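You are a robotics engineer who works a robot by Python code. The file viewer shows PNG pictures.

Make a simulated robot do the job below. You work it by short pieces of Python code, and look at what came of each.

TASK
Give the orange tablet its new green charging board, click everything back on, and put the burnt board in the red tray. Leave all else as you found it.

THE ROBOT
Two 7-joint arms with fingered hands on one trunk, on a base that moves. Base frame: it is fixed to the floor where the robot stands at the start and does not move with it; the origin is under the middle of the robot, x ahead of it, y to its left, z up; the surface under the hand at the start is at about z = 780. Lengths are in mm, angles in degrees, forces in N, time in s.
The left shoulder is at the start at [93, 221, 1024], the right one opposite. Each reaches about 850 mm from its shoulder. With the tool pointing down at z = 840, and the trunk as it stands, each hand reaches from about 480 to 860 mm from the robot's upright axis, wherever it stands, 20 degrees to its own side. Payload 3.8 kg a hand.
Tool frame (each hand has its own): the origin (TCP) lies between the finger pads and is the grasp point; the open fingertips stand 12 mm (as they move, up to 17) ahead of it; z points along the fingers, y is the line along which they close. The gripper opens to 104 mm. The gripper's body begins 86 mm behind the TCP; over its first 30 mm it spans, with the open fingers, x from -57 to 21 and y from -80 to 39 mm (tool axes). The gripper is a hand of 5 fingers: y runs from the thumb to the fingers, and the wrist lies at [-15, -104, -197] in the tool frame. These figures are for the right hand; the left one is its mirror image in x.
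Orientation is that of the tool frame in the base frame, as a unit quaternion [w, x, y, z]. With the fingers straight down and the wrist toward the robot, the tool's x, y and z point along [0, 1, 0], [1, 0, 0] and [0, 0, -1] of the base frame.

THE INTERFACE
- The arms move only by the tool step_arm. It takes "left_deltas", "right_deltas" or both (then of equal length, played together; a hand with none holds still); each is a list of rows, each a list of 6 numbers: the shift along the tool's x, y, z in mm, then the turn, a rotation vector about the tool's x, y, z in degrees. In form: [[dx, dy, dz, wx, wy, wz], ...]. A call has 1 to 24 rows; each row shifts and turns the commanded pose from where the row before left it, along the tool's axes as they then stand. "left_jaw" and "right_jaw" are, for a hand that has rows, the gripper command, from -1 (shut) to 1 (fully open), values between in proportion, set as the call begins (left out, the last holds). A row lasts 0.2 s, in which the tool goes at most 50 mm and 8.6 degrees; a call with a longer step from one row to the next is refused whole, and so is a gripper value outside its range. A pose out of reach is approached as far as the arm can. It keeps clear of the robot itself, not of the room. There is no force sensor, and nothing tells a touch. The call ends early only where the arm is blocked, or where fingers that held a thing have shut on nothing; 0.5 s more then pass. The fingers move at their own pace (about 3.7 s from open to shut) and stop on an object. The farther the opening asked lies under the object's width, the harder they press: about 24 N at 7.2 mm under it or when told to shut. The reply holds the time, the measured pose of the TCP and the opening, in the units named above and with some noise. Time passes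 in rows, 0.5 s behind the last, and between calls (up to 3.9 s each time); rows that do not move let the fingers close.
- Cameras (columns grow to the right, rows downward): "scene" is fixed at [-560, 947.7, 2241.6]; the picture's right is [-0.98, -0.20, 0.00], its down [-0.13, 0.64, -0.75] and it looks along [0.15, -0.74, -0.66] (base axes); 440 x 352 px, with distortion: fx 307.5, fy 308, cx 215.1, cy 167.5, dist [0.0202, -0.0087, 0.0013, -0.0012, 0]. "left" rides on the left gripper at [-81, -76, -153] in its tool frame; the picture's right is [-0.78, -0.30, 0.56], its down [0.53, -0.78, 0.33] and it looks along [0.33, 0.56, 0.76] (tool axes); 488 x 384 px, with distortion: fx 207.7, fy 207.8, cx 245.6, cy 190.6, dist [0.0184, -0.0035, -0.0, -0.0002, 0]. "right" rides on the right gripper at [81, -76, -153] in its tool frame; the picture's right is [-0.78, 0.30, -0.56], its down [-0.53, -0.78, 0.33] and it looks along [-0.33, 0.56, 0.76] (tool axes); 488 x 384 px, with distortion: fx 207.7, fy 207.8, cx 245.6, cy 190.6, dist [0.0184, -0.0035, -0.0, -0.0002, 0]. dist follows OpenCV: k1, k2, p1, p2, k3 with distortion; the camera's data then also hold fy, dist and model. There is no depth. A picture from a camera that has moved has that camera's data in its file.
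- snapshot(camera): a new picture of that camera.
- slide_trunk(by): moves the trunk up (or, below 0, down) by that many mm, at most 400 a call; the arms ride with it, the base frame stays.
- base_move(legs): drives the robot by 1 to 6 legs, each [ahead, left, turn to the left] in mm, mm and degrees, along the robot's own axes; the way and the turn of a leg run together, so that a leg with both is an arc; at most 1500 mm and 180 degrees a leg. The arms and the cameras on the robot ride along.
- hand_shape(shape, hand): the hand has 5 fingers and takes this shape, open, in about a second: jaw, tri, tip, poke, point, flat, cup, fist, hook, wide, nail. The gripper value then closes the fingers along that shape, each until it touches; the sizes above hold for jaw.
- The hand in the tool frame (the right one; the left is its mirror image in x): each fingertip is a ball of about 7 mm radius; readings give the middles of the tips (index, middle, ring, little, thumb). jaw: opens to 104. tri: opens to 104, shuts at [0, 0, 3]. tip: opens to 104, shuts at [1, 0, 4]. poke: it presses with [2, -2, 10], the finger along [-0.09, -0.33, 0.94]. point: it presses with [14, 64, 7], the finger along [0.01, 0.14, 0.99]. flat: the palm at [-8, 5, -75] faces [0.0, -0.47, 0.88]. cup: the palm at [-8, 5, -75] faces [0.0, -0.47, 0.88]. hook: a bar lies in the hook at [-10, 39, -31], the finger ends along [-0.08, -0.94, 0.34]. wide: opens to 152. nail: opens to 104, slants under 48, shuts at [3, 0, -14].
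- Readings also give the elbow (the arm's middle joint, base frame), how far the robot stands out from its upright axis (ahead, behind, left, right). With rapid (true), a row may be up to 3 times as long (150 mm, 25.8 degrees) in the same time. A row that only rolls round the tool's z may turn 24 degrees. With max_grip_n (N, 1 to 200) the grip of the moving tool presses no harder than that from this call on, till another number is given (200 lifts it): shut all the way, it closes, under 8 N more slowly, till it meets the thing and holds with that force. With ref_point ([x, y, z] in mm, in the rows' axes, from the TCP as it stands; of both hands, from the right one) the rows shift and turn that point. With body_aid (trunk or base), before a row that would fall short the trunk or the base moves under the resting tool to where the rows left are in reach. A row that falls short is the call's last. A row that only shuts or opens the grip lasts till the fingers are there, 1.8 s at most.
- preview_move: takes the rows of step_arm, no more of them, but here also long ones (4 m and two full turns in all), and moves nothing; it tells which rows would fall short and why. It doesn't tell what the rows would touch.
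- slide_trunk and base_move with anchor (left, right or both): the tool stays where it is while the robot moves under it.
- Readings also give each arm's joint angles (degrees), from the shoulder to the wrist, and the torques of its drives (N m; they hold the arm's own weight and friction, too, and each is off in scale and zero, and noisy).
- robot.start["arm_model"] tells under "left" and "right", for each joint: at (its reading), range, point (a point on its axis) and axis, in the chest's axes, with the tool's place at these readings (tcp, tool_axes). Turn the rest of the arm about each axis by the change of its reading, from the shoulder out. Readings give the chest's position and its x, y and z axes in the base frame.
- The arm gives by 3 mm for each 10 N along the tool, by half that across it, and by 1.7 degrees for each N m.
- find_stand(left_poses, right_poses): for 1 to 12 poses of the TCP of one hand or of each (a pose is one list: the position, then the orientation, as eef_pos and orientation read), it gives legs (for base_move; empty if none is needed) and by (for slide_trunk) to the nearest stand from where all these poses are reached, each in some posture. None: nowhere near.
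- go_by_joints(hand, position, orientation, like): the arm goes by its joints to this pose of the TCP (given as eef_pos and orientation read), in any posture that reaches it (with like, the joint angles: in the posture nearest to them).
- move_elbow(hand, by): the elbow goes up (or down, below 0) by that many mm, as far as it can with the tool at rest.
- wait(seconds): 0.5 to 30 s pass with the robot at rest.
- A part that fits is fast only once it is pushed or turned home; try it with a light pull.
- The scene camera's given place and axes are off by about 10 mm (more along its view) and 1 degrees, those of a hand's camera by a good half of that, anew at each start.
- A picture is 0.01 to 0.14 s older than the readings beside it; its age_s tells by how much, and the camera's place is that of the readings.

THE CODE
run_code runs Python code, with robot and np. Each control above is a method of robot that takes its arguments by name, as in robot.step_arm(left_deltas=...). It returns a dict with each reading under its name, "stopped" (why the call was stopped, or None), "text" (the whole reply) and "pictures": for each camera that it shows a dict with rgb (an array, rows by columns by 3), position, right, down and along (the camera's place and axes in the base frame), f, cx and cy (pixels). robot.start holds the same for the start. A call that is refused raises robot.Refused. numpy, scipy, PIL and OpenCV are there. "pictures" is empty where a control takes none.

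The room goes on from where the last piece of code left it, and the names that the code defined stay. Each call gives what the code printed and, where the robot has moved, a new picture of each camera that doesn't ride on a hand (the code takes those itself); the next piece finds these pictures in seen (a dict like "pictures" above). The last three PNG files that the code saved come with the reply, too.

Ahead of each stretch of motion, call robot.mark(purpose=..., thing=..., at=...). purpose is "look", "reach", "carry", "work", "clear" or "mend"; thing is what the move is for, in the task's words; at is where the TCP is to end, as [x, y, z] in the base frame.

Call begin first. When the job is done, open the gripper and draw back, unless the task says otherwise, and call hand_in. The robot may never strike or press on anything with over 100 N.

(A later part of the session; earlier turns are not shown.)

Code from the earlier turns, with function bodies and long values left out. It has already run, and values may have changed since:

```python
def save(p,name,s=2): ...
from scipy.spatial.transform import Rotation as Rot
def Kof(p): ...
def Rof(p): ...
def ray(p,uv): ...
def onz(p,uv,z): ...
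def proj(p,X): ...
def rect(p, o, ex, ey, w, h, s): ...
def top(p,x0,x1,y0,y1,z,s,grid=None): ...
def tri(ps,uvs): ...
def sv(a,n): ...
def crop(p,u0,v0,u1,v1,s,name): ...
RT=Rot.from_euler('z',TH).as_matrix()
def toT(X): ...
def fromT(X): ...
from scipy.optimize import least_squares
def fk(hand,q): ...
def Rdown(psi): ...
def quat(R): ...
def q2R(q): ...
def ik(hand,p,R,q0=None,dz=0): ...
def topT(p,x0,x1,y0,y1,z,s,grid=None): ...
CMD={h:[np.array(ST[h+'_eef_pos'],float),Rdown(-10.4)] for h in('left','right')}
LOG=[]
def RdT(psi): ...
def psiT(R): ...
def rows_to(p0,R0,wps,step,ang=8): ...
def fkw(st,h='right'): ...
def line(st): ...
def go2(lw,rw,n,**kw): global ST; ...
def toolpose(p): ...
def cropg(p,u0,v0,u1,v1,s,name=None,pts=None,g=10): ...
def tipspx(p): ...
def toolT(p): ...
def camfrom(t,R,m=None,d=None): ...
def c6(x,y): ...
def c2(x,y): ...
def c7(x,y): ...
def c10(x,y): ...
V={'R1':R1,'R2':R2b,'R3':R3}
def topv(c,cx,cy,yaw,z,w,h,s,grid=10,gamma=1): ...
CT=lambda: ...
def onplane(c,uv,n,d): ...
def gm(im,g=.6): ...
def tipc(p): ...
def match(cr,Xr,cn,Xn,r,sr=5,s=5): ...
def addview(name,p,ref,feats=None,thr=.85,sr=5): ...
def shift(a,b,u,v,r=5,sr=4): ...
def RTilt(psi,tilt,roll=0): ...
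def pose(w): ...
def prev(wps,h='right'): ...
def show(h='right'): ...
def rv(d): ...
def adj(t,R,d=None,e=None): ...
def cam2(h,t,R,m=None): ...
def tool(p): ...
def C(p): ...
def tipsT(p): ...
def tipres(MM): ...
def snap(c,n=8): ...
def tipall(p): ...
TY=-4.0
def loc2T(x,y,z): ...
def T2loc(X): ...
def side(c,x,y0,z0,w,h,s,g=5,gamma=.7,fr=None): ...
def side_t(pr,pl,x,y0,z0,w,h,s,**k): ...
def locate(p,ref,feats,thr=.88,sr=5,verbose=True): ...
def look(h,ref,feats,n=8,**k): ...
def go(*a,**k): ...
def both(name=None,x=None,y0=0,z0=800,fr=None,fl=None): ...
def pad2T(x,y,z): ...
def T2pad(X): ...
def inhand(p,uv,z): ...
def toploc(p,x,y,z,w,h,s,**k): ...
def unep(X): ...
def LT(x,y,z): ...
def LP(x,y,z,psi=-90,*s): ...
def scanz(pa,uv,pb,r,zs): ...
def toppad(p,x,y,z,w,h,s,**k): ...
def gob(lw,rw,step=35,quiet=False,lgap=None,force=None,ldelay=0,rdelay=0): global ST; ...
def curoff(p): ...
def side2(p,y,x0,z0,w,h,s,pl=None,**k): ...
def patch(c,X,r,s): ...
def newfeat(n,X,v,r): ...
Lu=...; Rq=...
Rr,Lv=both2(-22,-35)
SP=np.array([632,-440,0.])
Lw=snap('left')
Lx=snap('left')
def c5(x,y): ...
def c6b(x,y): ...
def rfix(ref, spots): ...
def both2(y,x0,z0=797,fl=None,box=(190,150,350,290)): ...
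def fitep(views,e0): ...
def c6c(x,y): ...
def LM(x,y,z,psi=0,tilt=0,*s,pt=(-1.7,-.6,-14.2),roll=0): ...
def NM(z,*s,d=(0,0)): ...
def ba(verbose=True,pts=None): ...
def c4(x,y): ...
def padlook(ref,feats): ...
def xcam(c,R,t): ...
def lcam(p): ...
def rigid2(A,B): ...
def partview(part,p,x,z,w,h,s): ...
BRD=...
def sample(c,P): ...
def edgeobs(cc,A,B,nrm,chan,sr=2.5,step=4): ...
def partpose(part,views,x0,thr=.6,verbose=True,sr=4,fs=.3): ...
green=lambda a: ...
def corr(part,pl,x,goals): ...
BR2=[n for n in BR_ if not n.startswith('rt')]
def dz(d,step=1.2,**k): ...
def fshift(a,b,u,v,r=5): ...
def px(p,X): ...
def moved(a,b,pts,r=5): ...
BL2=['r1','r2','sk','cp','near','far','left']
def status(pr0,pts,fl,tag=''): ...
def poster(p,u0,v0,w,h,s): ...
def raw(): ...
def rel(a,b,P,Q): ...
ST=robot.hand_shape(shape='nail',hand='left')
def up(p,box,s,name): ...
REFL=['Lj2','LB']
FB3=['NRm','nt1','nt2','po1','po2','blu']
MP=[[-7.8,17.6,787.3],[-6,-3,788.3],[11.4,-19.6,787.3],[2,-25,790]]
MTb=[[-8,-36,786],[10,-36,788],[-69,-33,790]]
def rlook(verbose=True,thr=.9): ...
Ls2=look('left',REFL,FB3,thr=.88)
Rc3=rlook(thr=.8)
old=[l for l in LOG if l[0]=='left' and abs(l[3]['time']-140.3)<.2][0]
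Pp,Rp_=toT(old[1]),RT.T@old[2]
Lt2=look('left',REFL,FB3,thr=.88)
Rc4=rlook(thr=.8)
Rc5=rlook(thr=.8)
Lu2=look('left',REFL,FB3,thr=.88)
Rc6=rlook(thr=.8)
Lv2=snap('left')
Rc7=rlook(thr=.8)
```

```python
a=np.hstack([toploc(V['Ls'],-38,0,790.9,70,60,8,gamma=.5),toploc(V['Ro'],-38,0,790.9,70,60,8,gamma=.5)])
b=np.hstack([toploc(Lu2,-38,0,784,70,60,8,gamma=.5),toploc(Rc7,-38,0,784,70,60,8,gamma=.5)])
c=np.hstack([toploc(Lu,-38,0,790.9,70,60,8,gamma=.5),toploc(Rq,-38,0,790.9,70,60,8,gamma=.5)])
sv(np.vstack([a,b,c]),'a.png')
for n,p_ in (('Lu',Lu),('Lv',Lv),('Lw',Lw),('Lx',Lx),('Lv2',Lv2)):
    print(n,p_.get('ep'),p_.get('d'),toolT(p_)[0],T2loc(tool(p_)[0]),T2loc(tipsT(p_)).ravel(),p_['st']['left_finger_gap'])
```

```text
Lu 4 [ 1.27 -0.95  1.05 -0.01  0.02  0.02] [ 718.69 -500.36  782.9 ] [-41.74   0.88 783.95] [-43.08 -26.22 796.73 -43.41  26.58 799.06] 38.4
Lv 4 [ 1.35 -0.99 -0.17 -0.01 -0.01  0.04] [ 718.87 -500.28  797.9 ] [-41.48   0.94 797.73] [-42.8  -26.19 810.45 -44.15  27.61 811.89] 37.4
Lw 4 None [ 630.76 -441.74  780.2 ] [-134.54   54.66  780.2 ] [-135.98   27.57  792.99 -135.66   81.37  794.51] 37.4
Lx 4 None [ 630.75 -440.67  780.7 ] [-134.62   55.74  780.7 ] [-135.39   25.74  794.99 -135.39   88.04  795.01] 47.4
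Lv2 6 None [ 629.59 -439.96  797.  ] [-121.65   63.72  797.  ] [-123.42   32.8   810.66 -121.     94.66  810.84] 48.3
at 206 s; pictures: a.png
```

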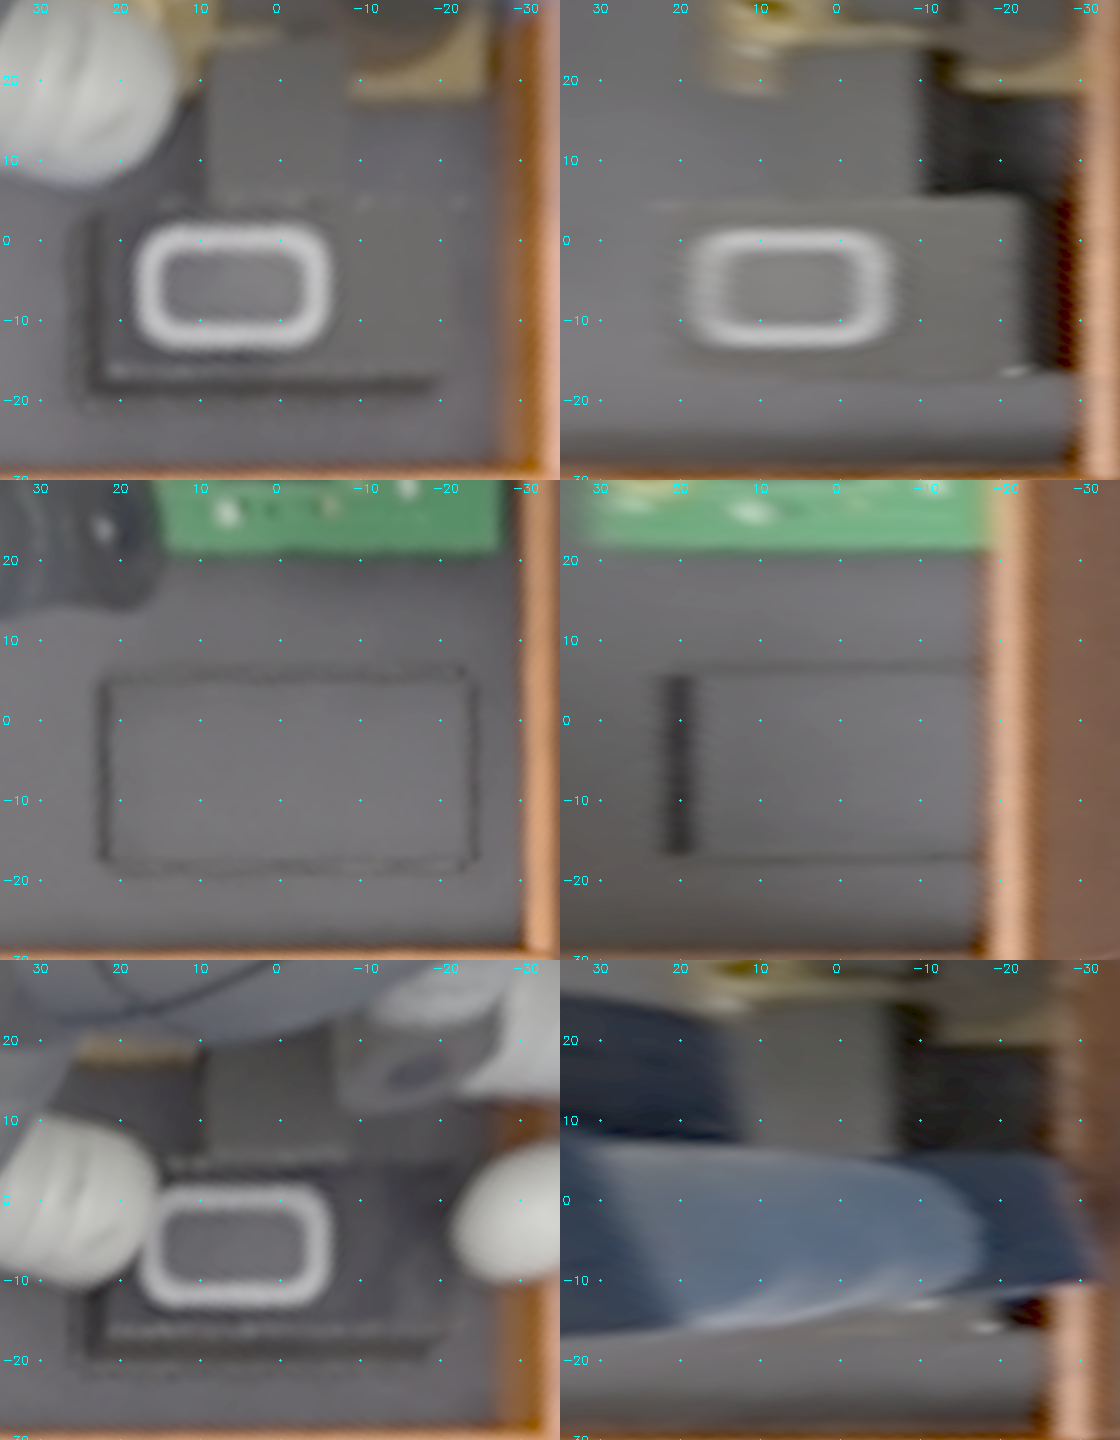

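```python
from scipy.ndimage import map_coordinates
def samp(c,X):
    uv=proj(c,X);g=c['rgbf']
    return np.stack([map_coordinates(g[...,k],[uv[:,1],uv[:,0]],order=3,prefilter=False) for k in range(3)],1)
def grid(x0,x1,y0,y1,z,s=.6):
    a,b=np.meshgrid(np.arange(x0,x1+.01,s),np.arange(y0,y1+.01,s));return np.c_[a.ravel(),b.ravel(),np.full(a.size,z)]
def nrm(v): v=v.mean(1);v=v-v.mean();return v/np.linalg.norm(v)
def Wp(c0,x,X): return (np.array(X)-c0)@rv(x[3:]).T+c0+x[:3]
def photo(c0,items,x0,sig,verbose=True):
    # items: (ref picture, picture, points); fits the part's offset from its seat
    c0=np.array(c0,float);x0=np.array(x0,float);it=[(nrm(samp(lcam(a),X)),lcam(b),X) for a,b,X in items]
    f=lambda x:np.concatenate([(nrm(samp(c,Wp(c0,x,X)))-t)*25 for t,c,X in it]+[(x-x0)/sig])
    s=least_squares(f,x0,diff_step=None,jac=lambda x:np.stack([(f(x+e)-f(x-e))/.1 for e in np.eye(6)*.05],1));x=s.x
    if verbose: print('offset',x[:3],'rot',x[3:],'ncc',[round(float(nrm(samp(c,Wp(c0,x,X)))@t),3) for t,c,X in it],'sd',np.sqrt(np.diag(np.linalg.inv(s.jac.T@s.jac))))
    return x
def pview(p,c0,x,cx,cy,z,w,h,s,gamma=.6):
    c0=np.array(c0,float);R=rv(x[3:]);return topv(xcam(lcam(p),R.T,c0-R.T@(c0+x[:3])),cx,cy,0,z,w,h,s,gamma=gamma)
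SC=[-43.5,0.15,790.9];RING=grid(-52.5,-34.5,-8,19,790.9);RINGg=grid(-52.5,-34.5,-8,13,790.9)
r0=T2loc(onz(C(Lv2),(252,235),787.8)[0]);print(r0,T2loc(onz(C(Rc7),(90.5,115),787.8)[0]))
x0=np.r_[r0-[-43.6,5.8,790.9],0,0,-3]
xS=photo(SC,[(V['Ls'],Lv2,RING)],x0,[5,5,.01,.01,.01,10])
xS2=photo(SC,[(V['Ls'],Lv2,RING),(V['Ro'],Rc7,RING)],xS,[5,5,3,.01,.01,10])
xu=photo(SC,[(V['Ls'],Lu,RINGg)],np.zeros(6),[5,5,.01,.01,.01,10])
xv=photo(SC,[(V['Ls'],Lv,RINGg)],[0,0,14,0,0,0],[5,5,.01,.01,.01,10])
xj=photo(SC,[(V['Ls'],V['Lj'],RING)],np.zeros(6),[5,5,.01,.01,.01,10])
sv(np.hstack([pview(Lv2,SC,xS,-38,0,790.9,70,60,8),pview(Lv2,SC,xS,-38,0,783.1,70,60,8)]),'a.png')
```

```text
[-122.17   68.99  787.8 ] [-120.51   67.4   787.8 ]
offset [-78.56  62.78  -3.1 ] rot [ 0.    0.   -1.39] ncc [0.903] sd [0.1  0.08 0.01 0.01 0.01 0.76]
offset [-77.89  62.81  -3.62] rot [-0.    0.   -0.48] ncc [0.872, 0.888] sd [0.07 0.07 0.05 0.01 0.01 0.5 ]
offset [-0.05 -0.12 -0.  ] rot [ 0.    0.   -0.57] ncc [0.964] sd [0.09 0.1  0.01 0.01 0.01 0.76]
offset [-0.2  0.8 14. ] rot [0.   0.   0.48] ncc [0.957] sd [0.09 0.1  0.01 0.01 0.01 0.77]
offset [ 0.05  0.29 -0.  ] rot [ 0.    0.   -0.27] ncc [0.952] sd [0.1  0.09 0.01 0.01 0.01 0.77]
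at 206 s; pictures: a.png
```

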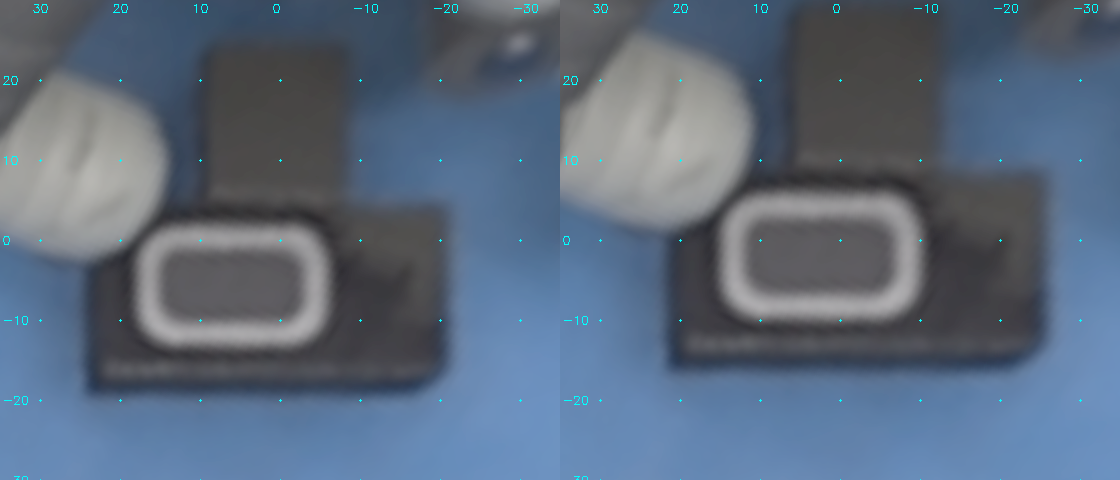

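```python
go([(np.r_[SP[:2],781]+[.5,-.5,0],-93.3,5)],'left')
Lw2=snap('left');xS3=photo(SC,[(V['Ls'],Lw2,RINGg)],xS,[5,5,.01,.01,.01,10]);print(T2loc(tipsT(Lw2)),np.array(SC)+xS3[:3])
Rc8=rlook(thr=.8,verbose=False)
sv(np.vstack([gm(cropg(Rc8,20,60,150,150,8),.75)[:,:1000],gm(cropg(Lw2,190,170,315,280,8),.75)]),'a.png')
```

```text
t 207.5 left pos [ 631.3 -439.9  781.1] cmd [ 632.5 -440.5  781. ] rot err [ 0.09 -0.14  0.1 ] gap 48.3 tips [-0.1, 31.0, -13.6] [-1.0, -30.9, -13.9]
   q [68.8, 37.3, -54.0, 110.3, 84.9, -77.6, -33.3] tau [12.25, 0.46, 7.42, 2.97, 0.44, 0.76, -0.12]
offset [-78.06  63.29  -3.1 ] rot [ 0.    0.   -2.51] ncc [0.958] sd [0.09 0.1  0.01 0.01 0.01 0.76]
[[-121.36   32.82  794.65]
 [-119.57   94.7   795.05]] [-121.56   63.44  787.8 ]
at 207 s; pictures: scene, a.png
```

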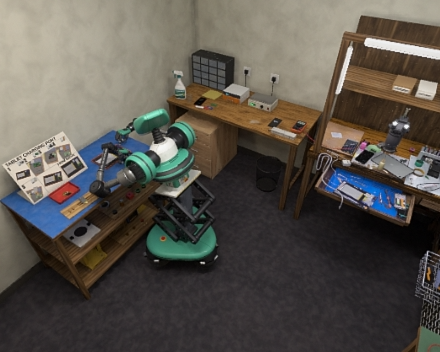

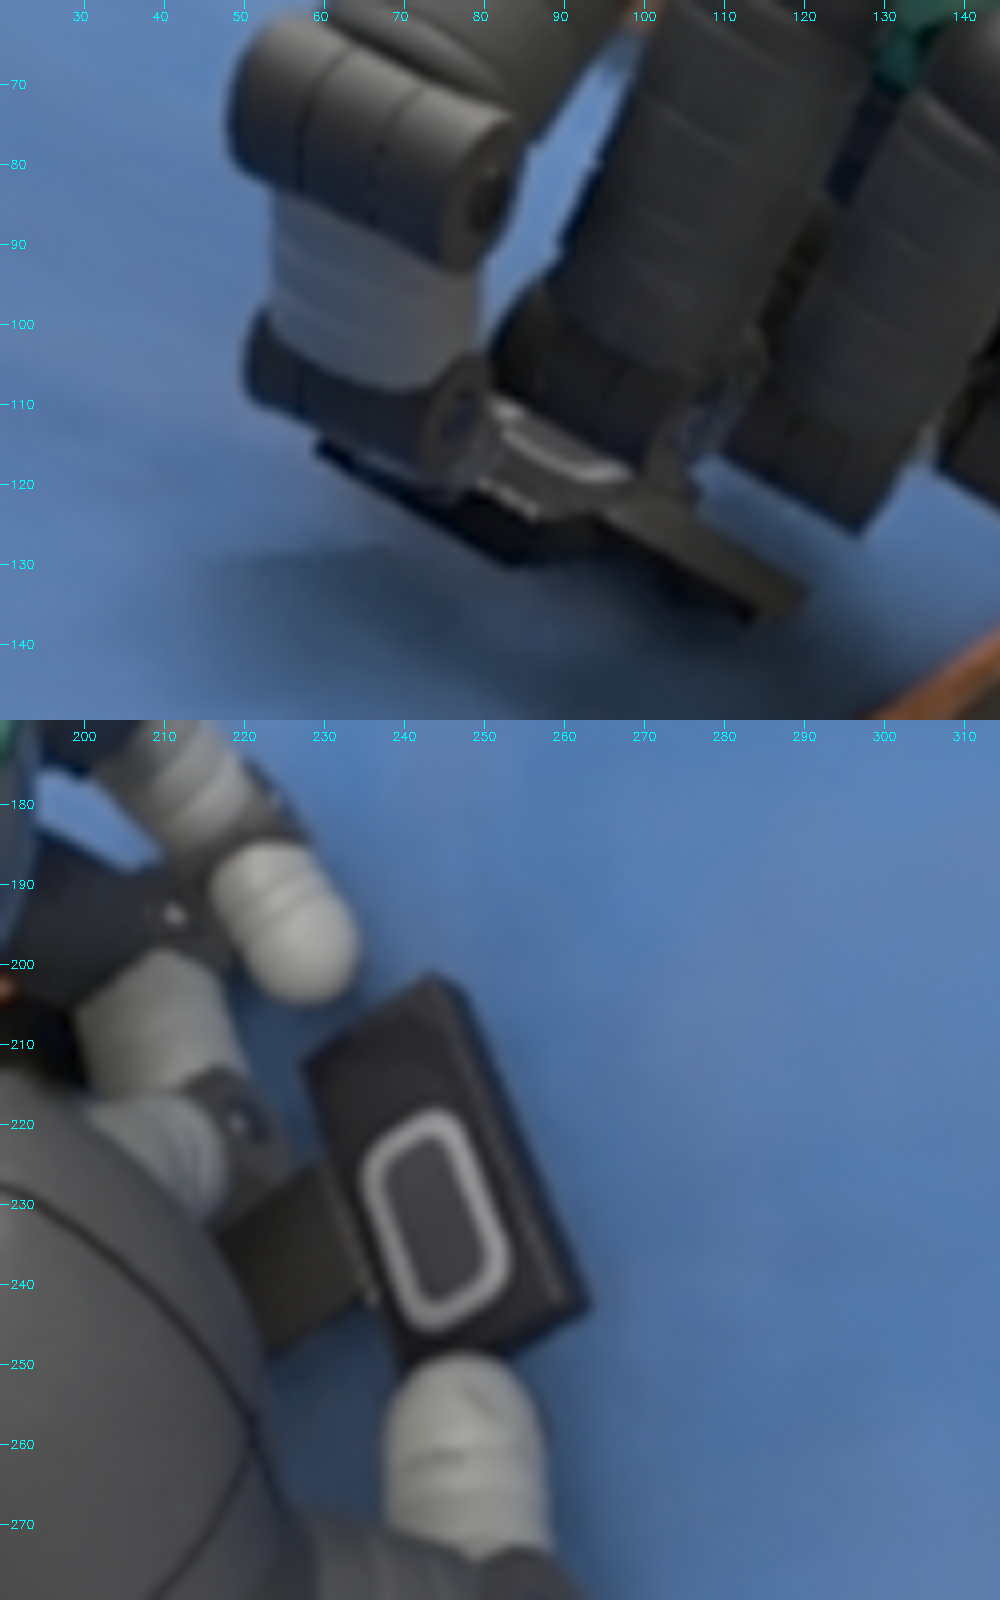

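```python
dz(-1.5,step=1.5,quiet=True)
dz(0,gap=29,force=12,hold=1)
Lx2=snap('left');xS4=photo(SC,[(V['Ls'],Lx2,RINGg)],xS3,[5,5,.01,.01,.01,10]);print(T2loc(tipsT(Lx2)),np.array(SC)+xS4[:3])
if 35<ST['left_finger_gap']<42:
    robot.mark(purpose='carry',thing='speaker',at=list(fromT(LT(-41.3,1,783))))
    dz(20,step=7)
Ly2=snap('left');dzz=tool(Ly2)[0][2]-tool(Lx2)[0][2]
xS5=photo(SC,[(V['Ls'],Ly2,RINGg)],xS4+[0,0,dzz,0,0,0],[5,5,.01,.01,.01,10]);print(T2loc(tipsT(Ly2)),np.array(SC)+xS5[:3])
Rc9=rlook(thr=.8,verbose=False)
sv(np.vstack([gm(cropg(Rc9,20,60,150,150,8),.75)[:,:1000],gm(cropg(Ly2,190,170,315,280,8),.75)]),'a.png')
sv(np.hstack([pview(Ly2,SC,xS5,-38,0,790.9,70,60,8),pview(Ly2,SC,xS5,-38,0,783.1,70,60,8)]),'b.png')
```

```text
t 209.4 left pos [ 630.66 -441.24  778.8 ] cmd [ 632.5 -440.5  779.5] rot err [ 0.09 -0.14  0.22] gap 39.0 tips [-0.7, 25.9, -13.7] [-1.4, -28.4, -15.9]
   q [68.8, 37.2, -54.1, 110.3, 84.8, -77.6, -33.3] tau [12.02, 0.08, 7.04, 3.05, 0.38, 0.61, -0.12]
offset [-78.71  63.43  -3.1 ] rot [ 0.    0.   -3.16] ncc [0.952] sd [0.09 0.1  0.01 0.01 0.01 0.78]
[[-122.4    36.59  792.46]
 [-120.63   90.86  794.75]] [-122.21   63.58  787.8 ]
t 210.5 left pos [ 630.07 -440.08  798.5 ] cmd [ 632.5 -440.5  799.5] rot err [ 0.09 -0.14  0.22] gap 39.0 tips [-0.7, 25.9, -13.7] [-1.4, -28.4, -15.9]
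   q [70.5, 36.9, -53.0, 111.0, 86.1, -79.3, -31.6] tau [13.21, -0.02, 7.41, 2.66, 0.35, 0.6, -0.07]
offset [-79.57  64.56  16.6 ] rot [ 0.   0.  -2.4] ncc [0.955] sd [0.09 0.1  0.01 0.01 0.01 0.78]
[[-123.01   37.74  812.16]
 [-121.24   92.02  814.45]] [-123.07   64.71  807.5 ]
at 210 s; pictures: scene, a.png, b.png
```

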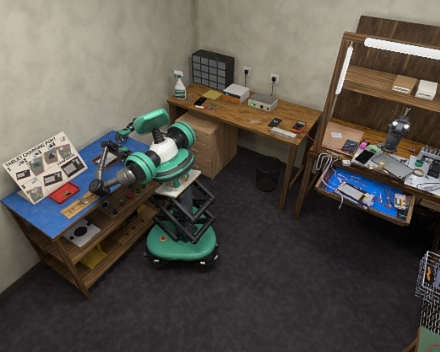

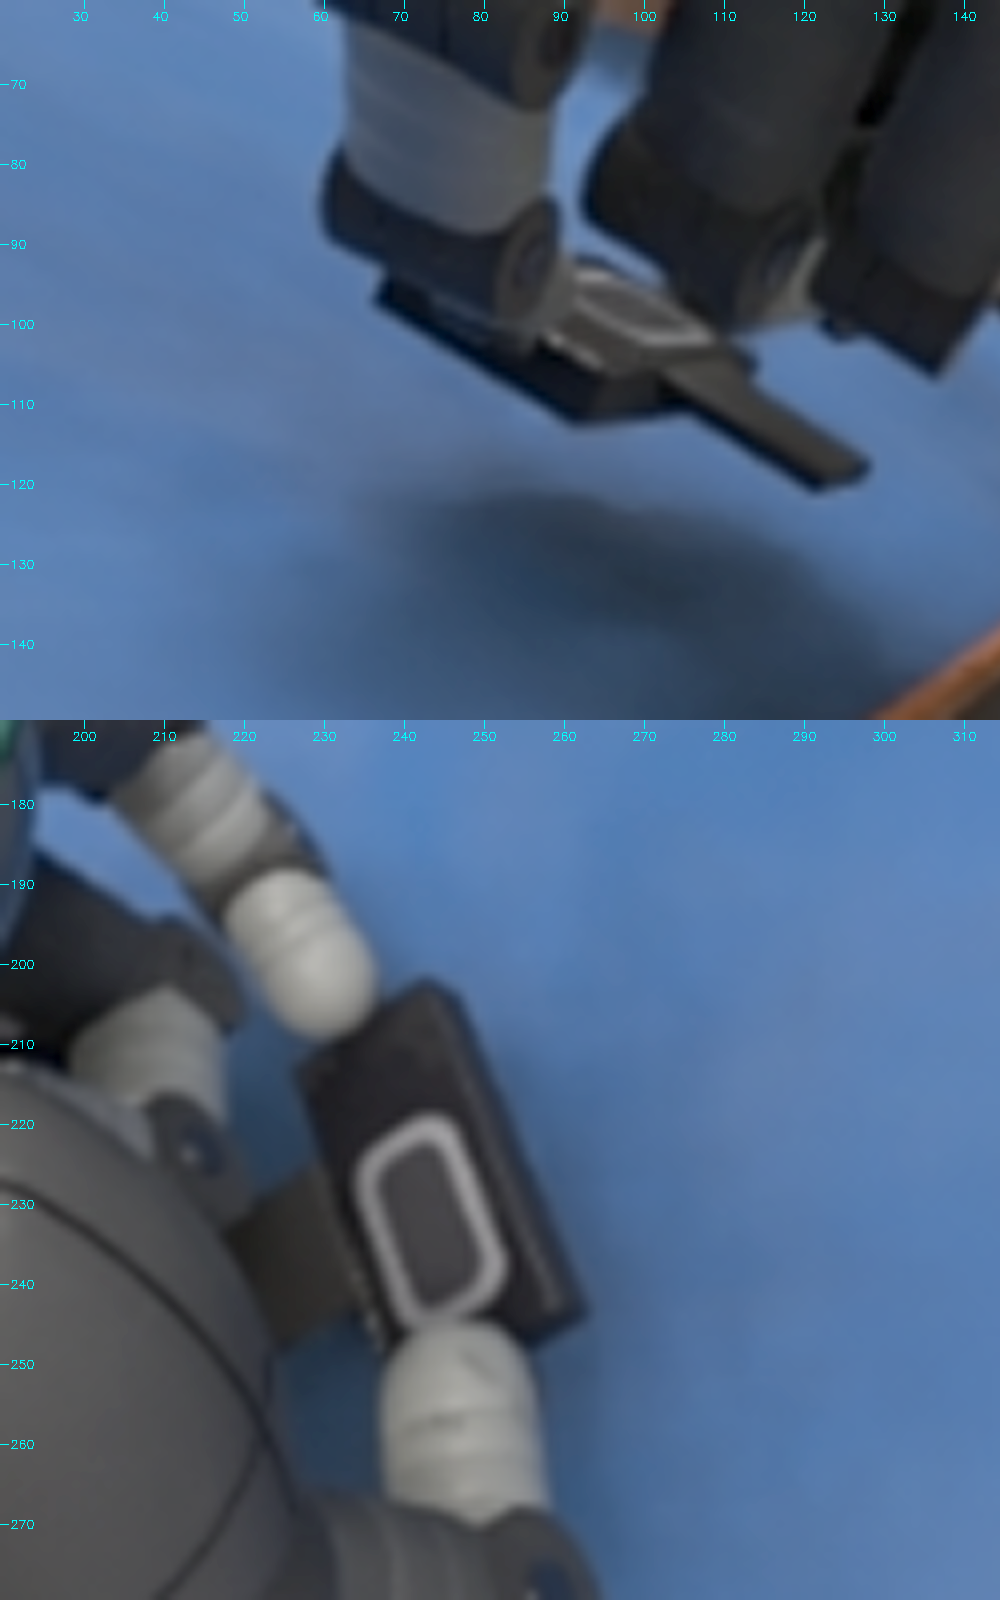

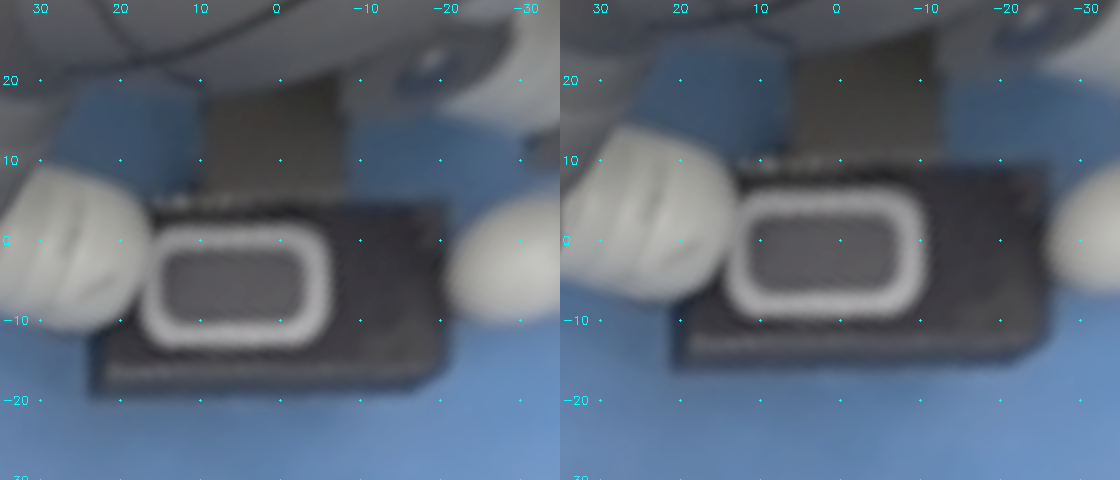

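```python
def edge(p,c0,x,A,B,n,chan,sr=2.5):
    c0=np.array(c0,float);R=rv(x[3:]);cc=xcam(lcam(p),R.T,c0-R.T@(c0+x[:3]));e=edgeobs(cc,A,B,n,chan,sr,3)
    if len(e)<2: print('no edge');return
    P=np.array([onz(cc,u,A[2])[0] for _,u,_ in e]);i=0 if n[0] else 1;k=np.polyfit(P[:,1-i],P[:,i],1)
    yaw=np.degrees(-k[0] if i==0 else k[0]);print('edge at %.2f yaw %.2f n %d sd %.2f'%(P[:,i].mean(),yaw,len(P),np.std(P[:,i]-np.polyval(k,P[:,1-i]))));return P[:,i].mean(),yaw
nblue=lambda a:-(a[:,2]-a[:,0])
e1=edge(Ly2,SC,xS5,[-54.2,-17,783.1],[-54.2,18,783.1],[-1,0,0],nblue)
edge(Ly2,SC,xS5,[-32.7,-19,790.9],[-32.7,-11,790.9],[1,0,0],nblue)
edge(Ly2,SC,xS5,[-31,-8.5,790.5],[-24,-8.5,790.5],[0,-1,0],nblue)
xh=xS5.copy();xh[5]+=e1[1]
xh=photo(SC,[(V['Ls'],Ly2,RINGg)],xh,[5,5,.01,.01,.01,.01])
photo(SC,[(Lu,Ly2,RINGg)],xh,[5,5,.01,.01,.01,.01])
def inh(c0,pa,xa,pb):
    # the part rides with the hand from picture pa to picture pb
    c0=np.array(c0,float);(ta,Ra_),(tb,Rb__)=tool(pa),tool(pb);Q=rv([0,0,TY]);dR=Q.T@Rb__@Ra_.T@Q
    return np.r_[T2loc(tb)+dR@(c0+xa[:3]-T2loc(ta))-c0,np.degrees(Rot.from_matrix(dR@rv(xa[3:])).as_rotvec())]
SPK={'c':SC}
w=corr(SPK,Ly2,xh,[(-25,18,19,0,0,0,22),(-3,2,15,0,0,0,14),(-.5,0,4.5,0,0,0,5)])
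go(w,'left')
REFL=['Ls','Lf','Lj'];FL_=['bat1','tx1','NRl','yell']
Lz2=look('left',REFL,FL_,thr=.8);Rd0=rlook(thr=.8)
x=inh(SC,Ly2,xh,Lz2);print(x)
photo(SC,[(V['Ls'],Lz2,RINGg)],x,[5,5,.01,.01,.01,.01])
sv(np.vstack([gm(cropg(Rd0,80,130,205,230,8),.6),gm(cropg(Lz2,190,170,315,280,8),.6)]),'a.png')
sv(np.hstack([toploc(Lz2,-38,0,784,70,60,8,gamma=.5),toploc(Lz2,-38,0,783.1+x[2],70,60,8,gamma=.5)]),'b.png')
```

```text
edge at -54.25 yaw 1.09 n 12 sd 0.06
edge at -33.03 yaw 2.31 n 3 sd 0.08
edge at -8.61 yaw 2.68 n 3 sd 0.08
offset [-79.47  64.55  16.6 ] rot [ 0.    0.   -1.31] ncc [0.953] sd [0.06 0.1  0.01 0.01 0.01 0.01]
offset [-79.47  64.67  16.6 ] rot [ 0.    0.   -1.31] ncc [0.996] sd [0.06 0.1  0.01 0.01 0.01 0.01]
t 212.6 left pos [ 708.17 -508.94  786.5 ] cmd [ 710.46 -506.26  787.4 ] rot err [0.25 0.06 0.11] gap 39.0 tips [-0.7, 25.9, -13.7] [-1.4, -28.4, -15.9]
   q [78.3, 19.8, -58.0, 85.9, 82.6, -77.6, -37.4] tau [15.02, -1.98, 7.54, 3.5, 0.38, 0.73, -0.13]
left loc ['bat1', 'NRl', 'yell'] rms 0.03 d [ 1.23  2.05 -0.14 -0.04  0.01  0.11] 
    tcp [-40.78  -1.92 786.36] tcp-cmd [ 8.73  2.19 -1.04] rot [ 0.2  -0.06 -3.08] tips [-41.98 -27.85 799.96 -41.66  26.44 802.36]
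right fit [0, 2, 3, 4, 5, 7, 8] [-0.01  0.36  0.1   0.01 -0.16 -0.25] res [ 0.   0.2 -0.   0.  -0.  -0.1  0.  -0.6 -0.2 -0.   0.   0.1  0.7 -0. ]
[ 0.85 -1.05  4.45  0.12 -0.19  0.22]
offset [ 0.84 -1.05  4.45] rot [ 0.12 -0.19  0.22] ncc [0.952] sd [0.06 0.1  0.01 0.01 0.01 0.01]
at 213 s; pictures: scene, a.png, b.png
```

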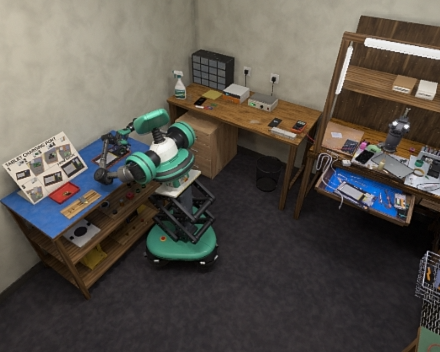

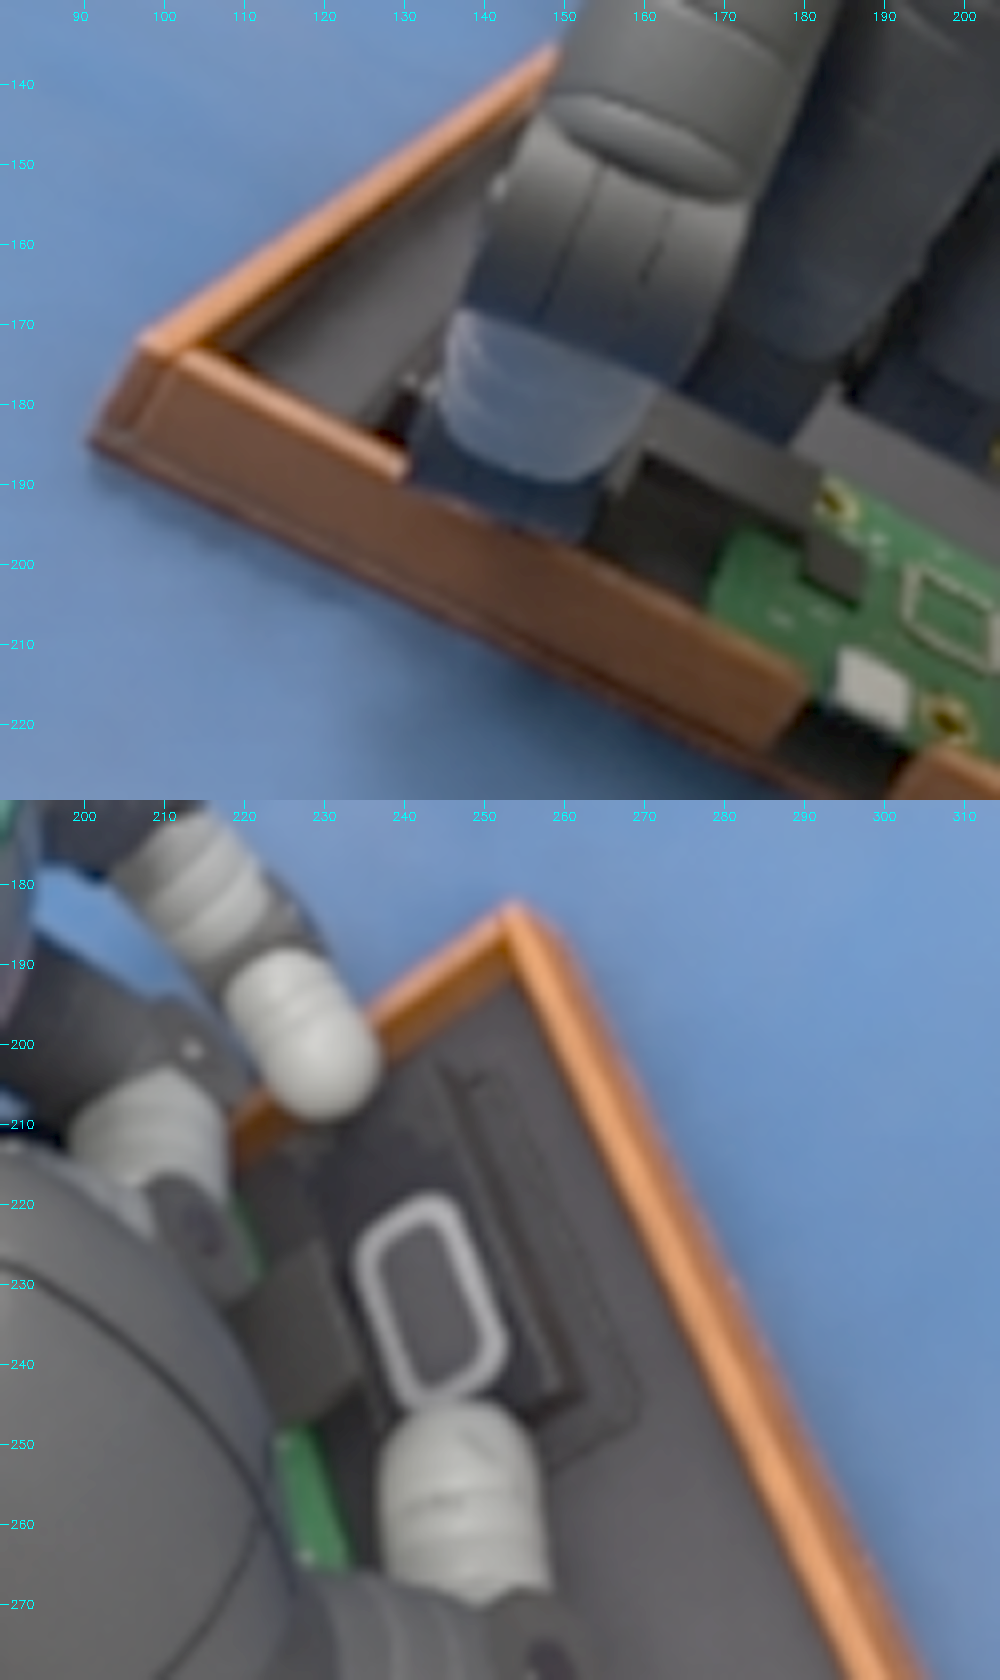

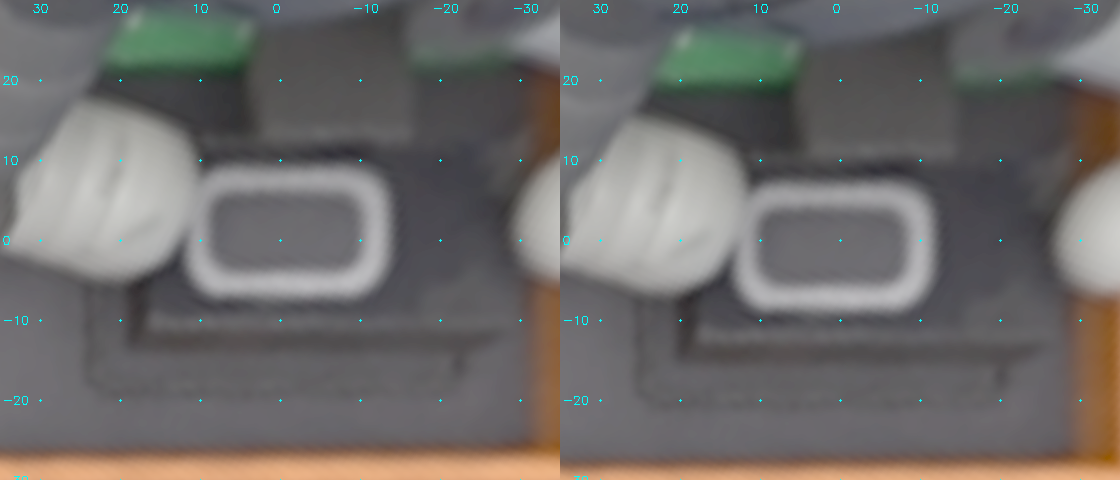

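```python
go(corr(SPK,Lz2,x,[(0,0,2.2,0,0,0,1.5)]),'left',quiet=True)
La3=look('left',REFL,FL_,thr=.8,verbose=False);x=inh(SC,Ly2,xh,La3);print(x)
x=photo(SC,[(V['Ls'],La3,RINGg)],x,[5,5,.01,.01,.01,.01])
g=x[:2]*.35
go(corr(SPK,La3,x,[(*g,1.4,0,0,0,1.5),(*g,-1.,0,0,0,1.3)]),'left')
Lb3=look('left',REFL,FL_,thr=.8);Rd1=rlook(thr=.8)
x=inh(SC,Ly2,xh,Lb3);print(x)
photo(SC,[(V['Ls'],Lb3,RINGg)],x,[5,5,.01,.01,.01,.01])
photo(SC,[(V['Ls'],Lb3,RINGg)],np.zeros(6),[5,5,.01,.01,.01,.01])
sv(np.vstack([gm(cropg(Rd1,80,130,205,230,8),.6),gm(cropg(Lb3,190,170,315,280,8),.6)]),'a.png')
sv(np.hstack([toploc(Lb3,-38,0,784,70,60,8,gamma=.5),toploc(Lu,-38,0,784,70,60,8,gamma=.5)]),'b.png')
```

```text
[-1.32  1.02  3.33  0.05 -0.21  0.16]
offset [-1.26  0.95  3.33] rot [ 0.05 -0.21  0.16] ncc [0.948] sd [0.06 0.1  0.01 0.01 0.01 0.01]
t 214.2 left pos [ 707.89 -507.21  783.3 ] cmd [ 710.36 -505.87  780.81] rot err [-0.25  0.02  0.21] gap 39.0 tips [-1.4, 26.3, -14.0] [-1.4, -28.4, -15.9]
   q [77.7, 20.0, -57.7, 85.6, 83.2, -77.5, -38.6] tau [11.4, -1.36, 4.69, 2.04, -0.23, 0.28, -0.21]
left loc ['bat1', 'NRl', 'yell'] rms 0.02 d [ 0.06  2.1   0.23 -0.01  0.01 -0.01] 
    tcp [-42.26  -0.17 783.53] tcp-cmd [7.47 3.65 2.72] rot [-0.26  0.   -3.31] tips [-44.33 -26.31 797.75 -42.73  28.38 799.22]
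right fit [0, 2, 3, 4, 5, 7] [-0.97  0.04  0.41  0.02 -0.12 -0.57] res [-0.   0.1  0.  -0.  -0.1  0.2  0.5 -1.  -0.4 -0.1  0.4  0. ]
[-0.55  0.83  1.63 -0.52  0.26 -0.38]
offset [-0.17  0.59  1.63] rot [-0.52  0.26 -0.38] ncc [0.942] sd [0.06 0.1  0.01 0.01 0.01 0.01]
offset [ 0.67 -0.37 -0.  ] rot [ 0.  0. -0.] ncc [0.946] sd [0.06 0.1  0.01 0.01 0.01 0.01]
at 214 s; pictures: scene, a.png, b.png
```

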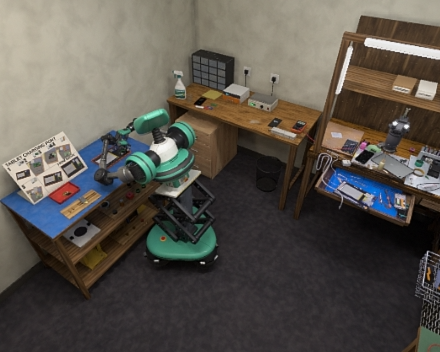

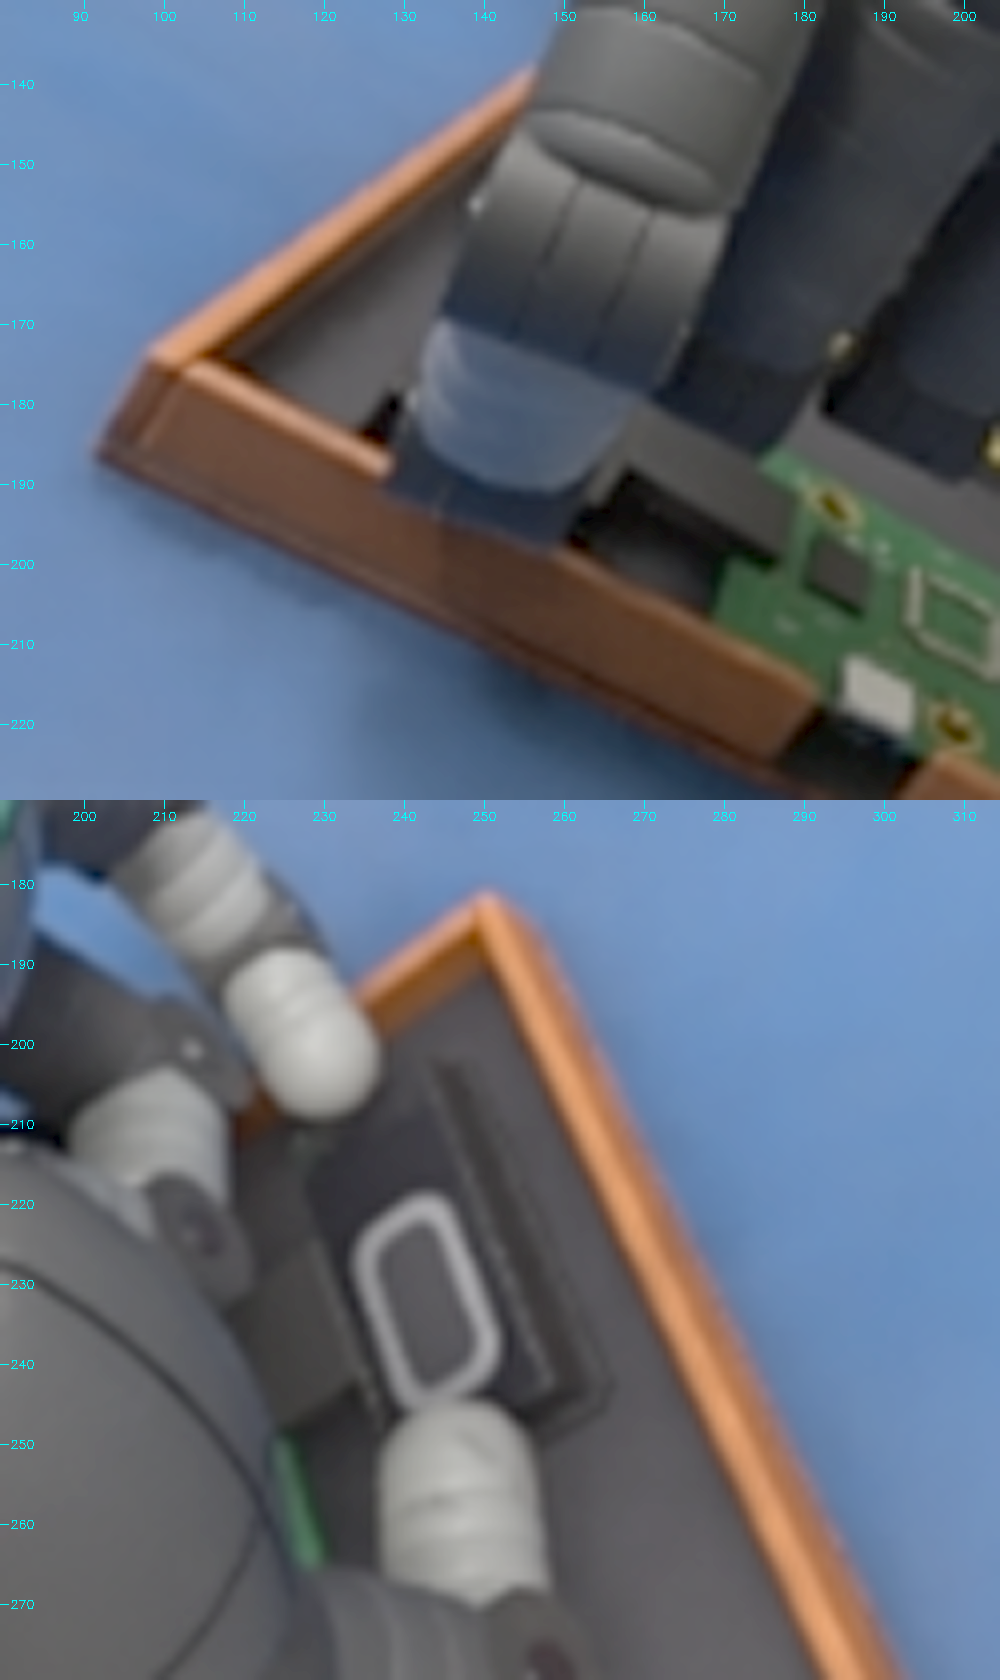

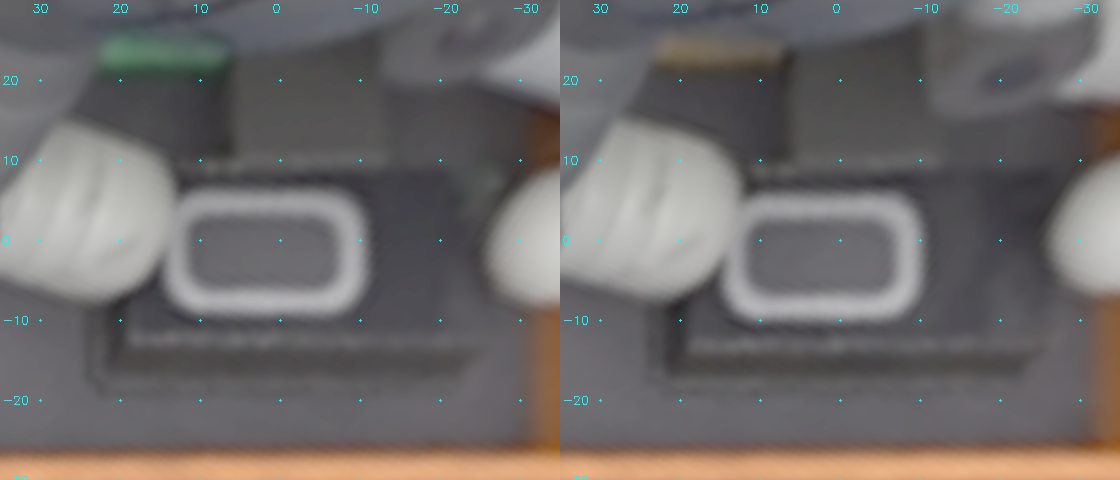

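```python
TAB=grid(-31,-21,-13,-3,790.9)
x2=photo(SC,[(V['Ls'],Lb3,RINGg),(V['Ro'],Rd1,TAB)],x,[5,5,5,.01,.01,.01])
x3=photo(SC,[(V['Ls'],Lz2,RINGg),(V['Ro'],Rd0,TAB)],inh(SC,Ly2,xh,Lz2),[5,5,5,.01,.01,.01])
sv(np.vstack([gm(side2(Rd1,-8.6,-30,790,70,24,14),.7),gm(side2(V['Ro'],-8.6,-30,790,70,24,14),.7),gm(side2(Rd0,-8.6,-30,790,70,24,14),.7)]),'a.png')
```

```text
offset [ 0.57 -0.24  0.18] rot [-0.52  0.26 -0.38] ncc [0.947, 0.987] sd [0.07 0.09 0.08 0.01 0.01 0.01]
offset [ 1.36 -1.63  3.43] rot [ 0.12 -0.19  0.22] ncc [0.951, 0.98] sd [0.07 0.09 0.07 0.01 0.01 0.01]
at 214 s; pictures: a.png
```

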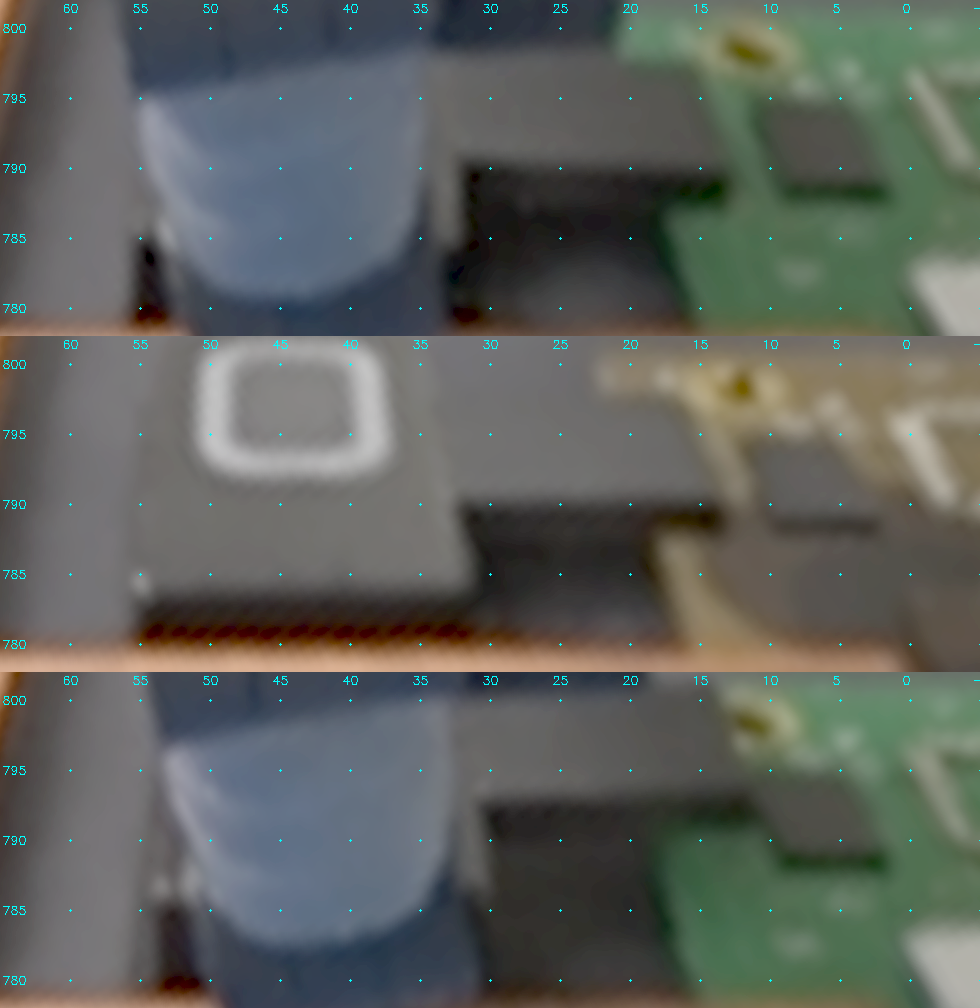

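```python
c=toT(CMD['left'][0]);Rl_=RT.T@CMD['left'][1]
go([(c+[0.3,0,2.5],Rl_),(c+[1.3,-.3,2.3],Rl_),(c+[1.3,-.3,-.3],Rl_)],'left',step=1.3)
Lc3=look('left',REFL,FL_,thr=.8);Rd2=rlook(thr=.8)
x=inh(SC,Ly2,xh,Lc3);print(x)
x2=photo(SC,[(V['Ls'],Lc3,RINGg),(V['Ro'],Rd2,TAB)],x,[5,5,5,.01,.01,.01])
sv(np.vstack([gm(side2(Rd2,-8.6,-30,790,70,24,14),.7),gm(side2(V['Ro'],-8.6,-30,790,70,24,14),.7),gm(side2(Rd1,-8.6,-30,790,70,24,14),.7)]),'a.png')
sv(np.hstack([toploc(Lc3,-38,0,784,70,60,8,gamma=.5),toploc(Lu,-38,0,784,70,60,8,gamma=.5)]),'b.png')
```

```text
t 215.3 left pos [ 708.71 -507.63  782.8 ] cmd [ 711.66 -506.17  780.51] rot err [-0.2   0.25  0.1 ] gap 39.0 tips [-2.4, 26.3, -14.7] [-1.4, -28.4, -15.9]
   q [77.7, 19.7, -57.7, 85.2, 83.1, -77.5, -38.6] tau [11.92, -1.85, 4.78, 1.97, -0.43, 0.8, -0.31]
left loc ['bat1', 'NRl', 'yell'] rms 0.04 d [ 0.05  2.28  0.72 -0.03  0.03 -0.01] 
    tcp [-41.45  -0.4  783.52] tcp-cmd [6.96 3.67 3.  ] rot [-0.25 -0.21 -3.19] tips [-44.51 -26.52 798.41 -42.03  28.14 799.21]
right fit [0, 2, 3, 4, 5, 7, 8] [-1.72  0.04  1.52  0.   -0.52 -0.98] res [-0.   0.3 -0.1  0.1 -0.3 -0.2  0.3 -0.4 -0.1 -0.7  0.1  0.5  0.5  0. ]
[ 0.23  0.59  1.61 -0.5   0.05 -0.26]
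offset [ 0.8  -0.32  0.29] rot [-0.5   0.05 -0.26] ncc [0.948, 0.994] sd [0.07 0.09 0.08 0.01 0.01 0.01]
at 215 s; pictures: scene, a.png, b.png
```

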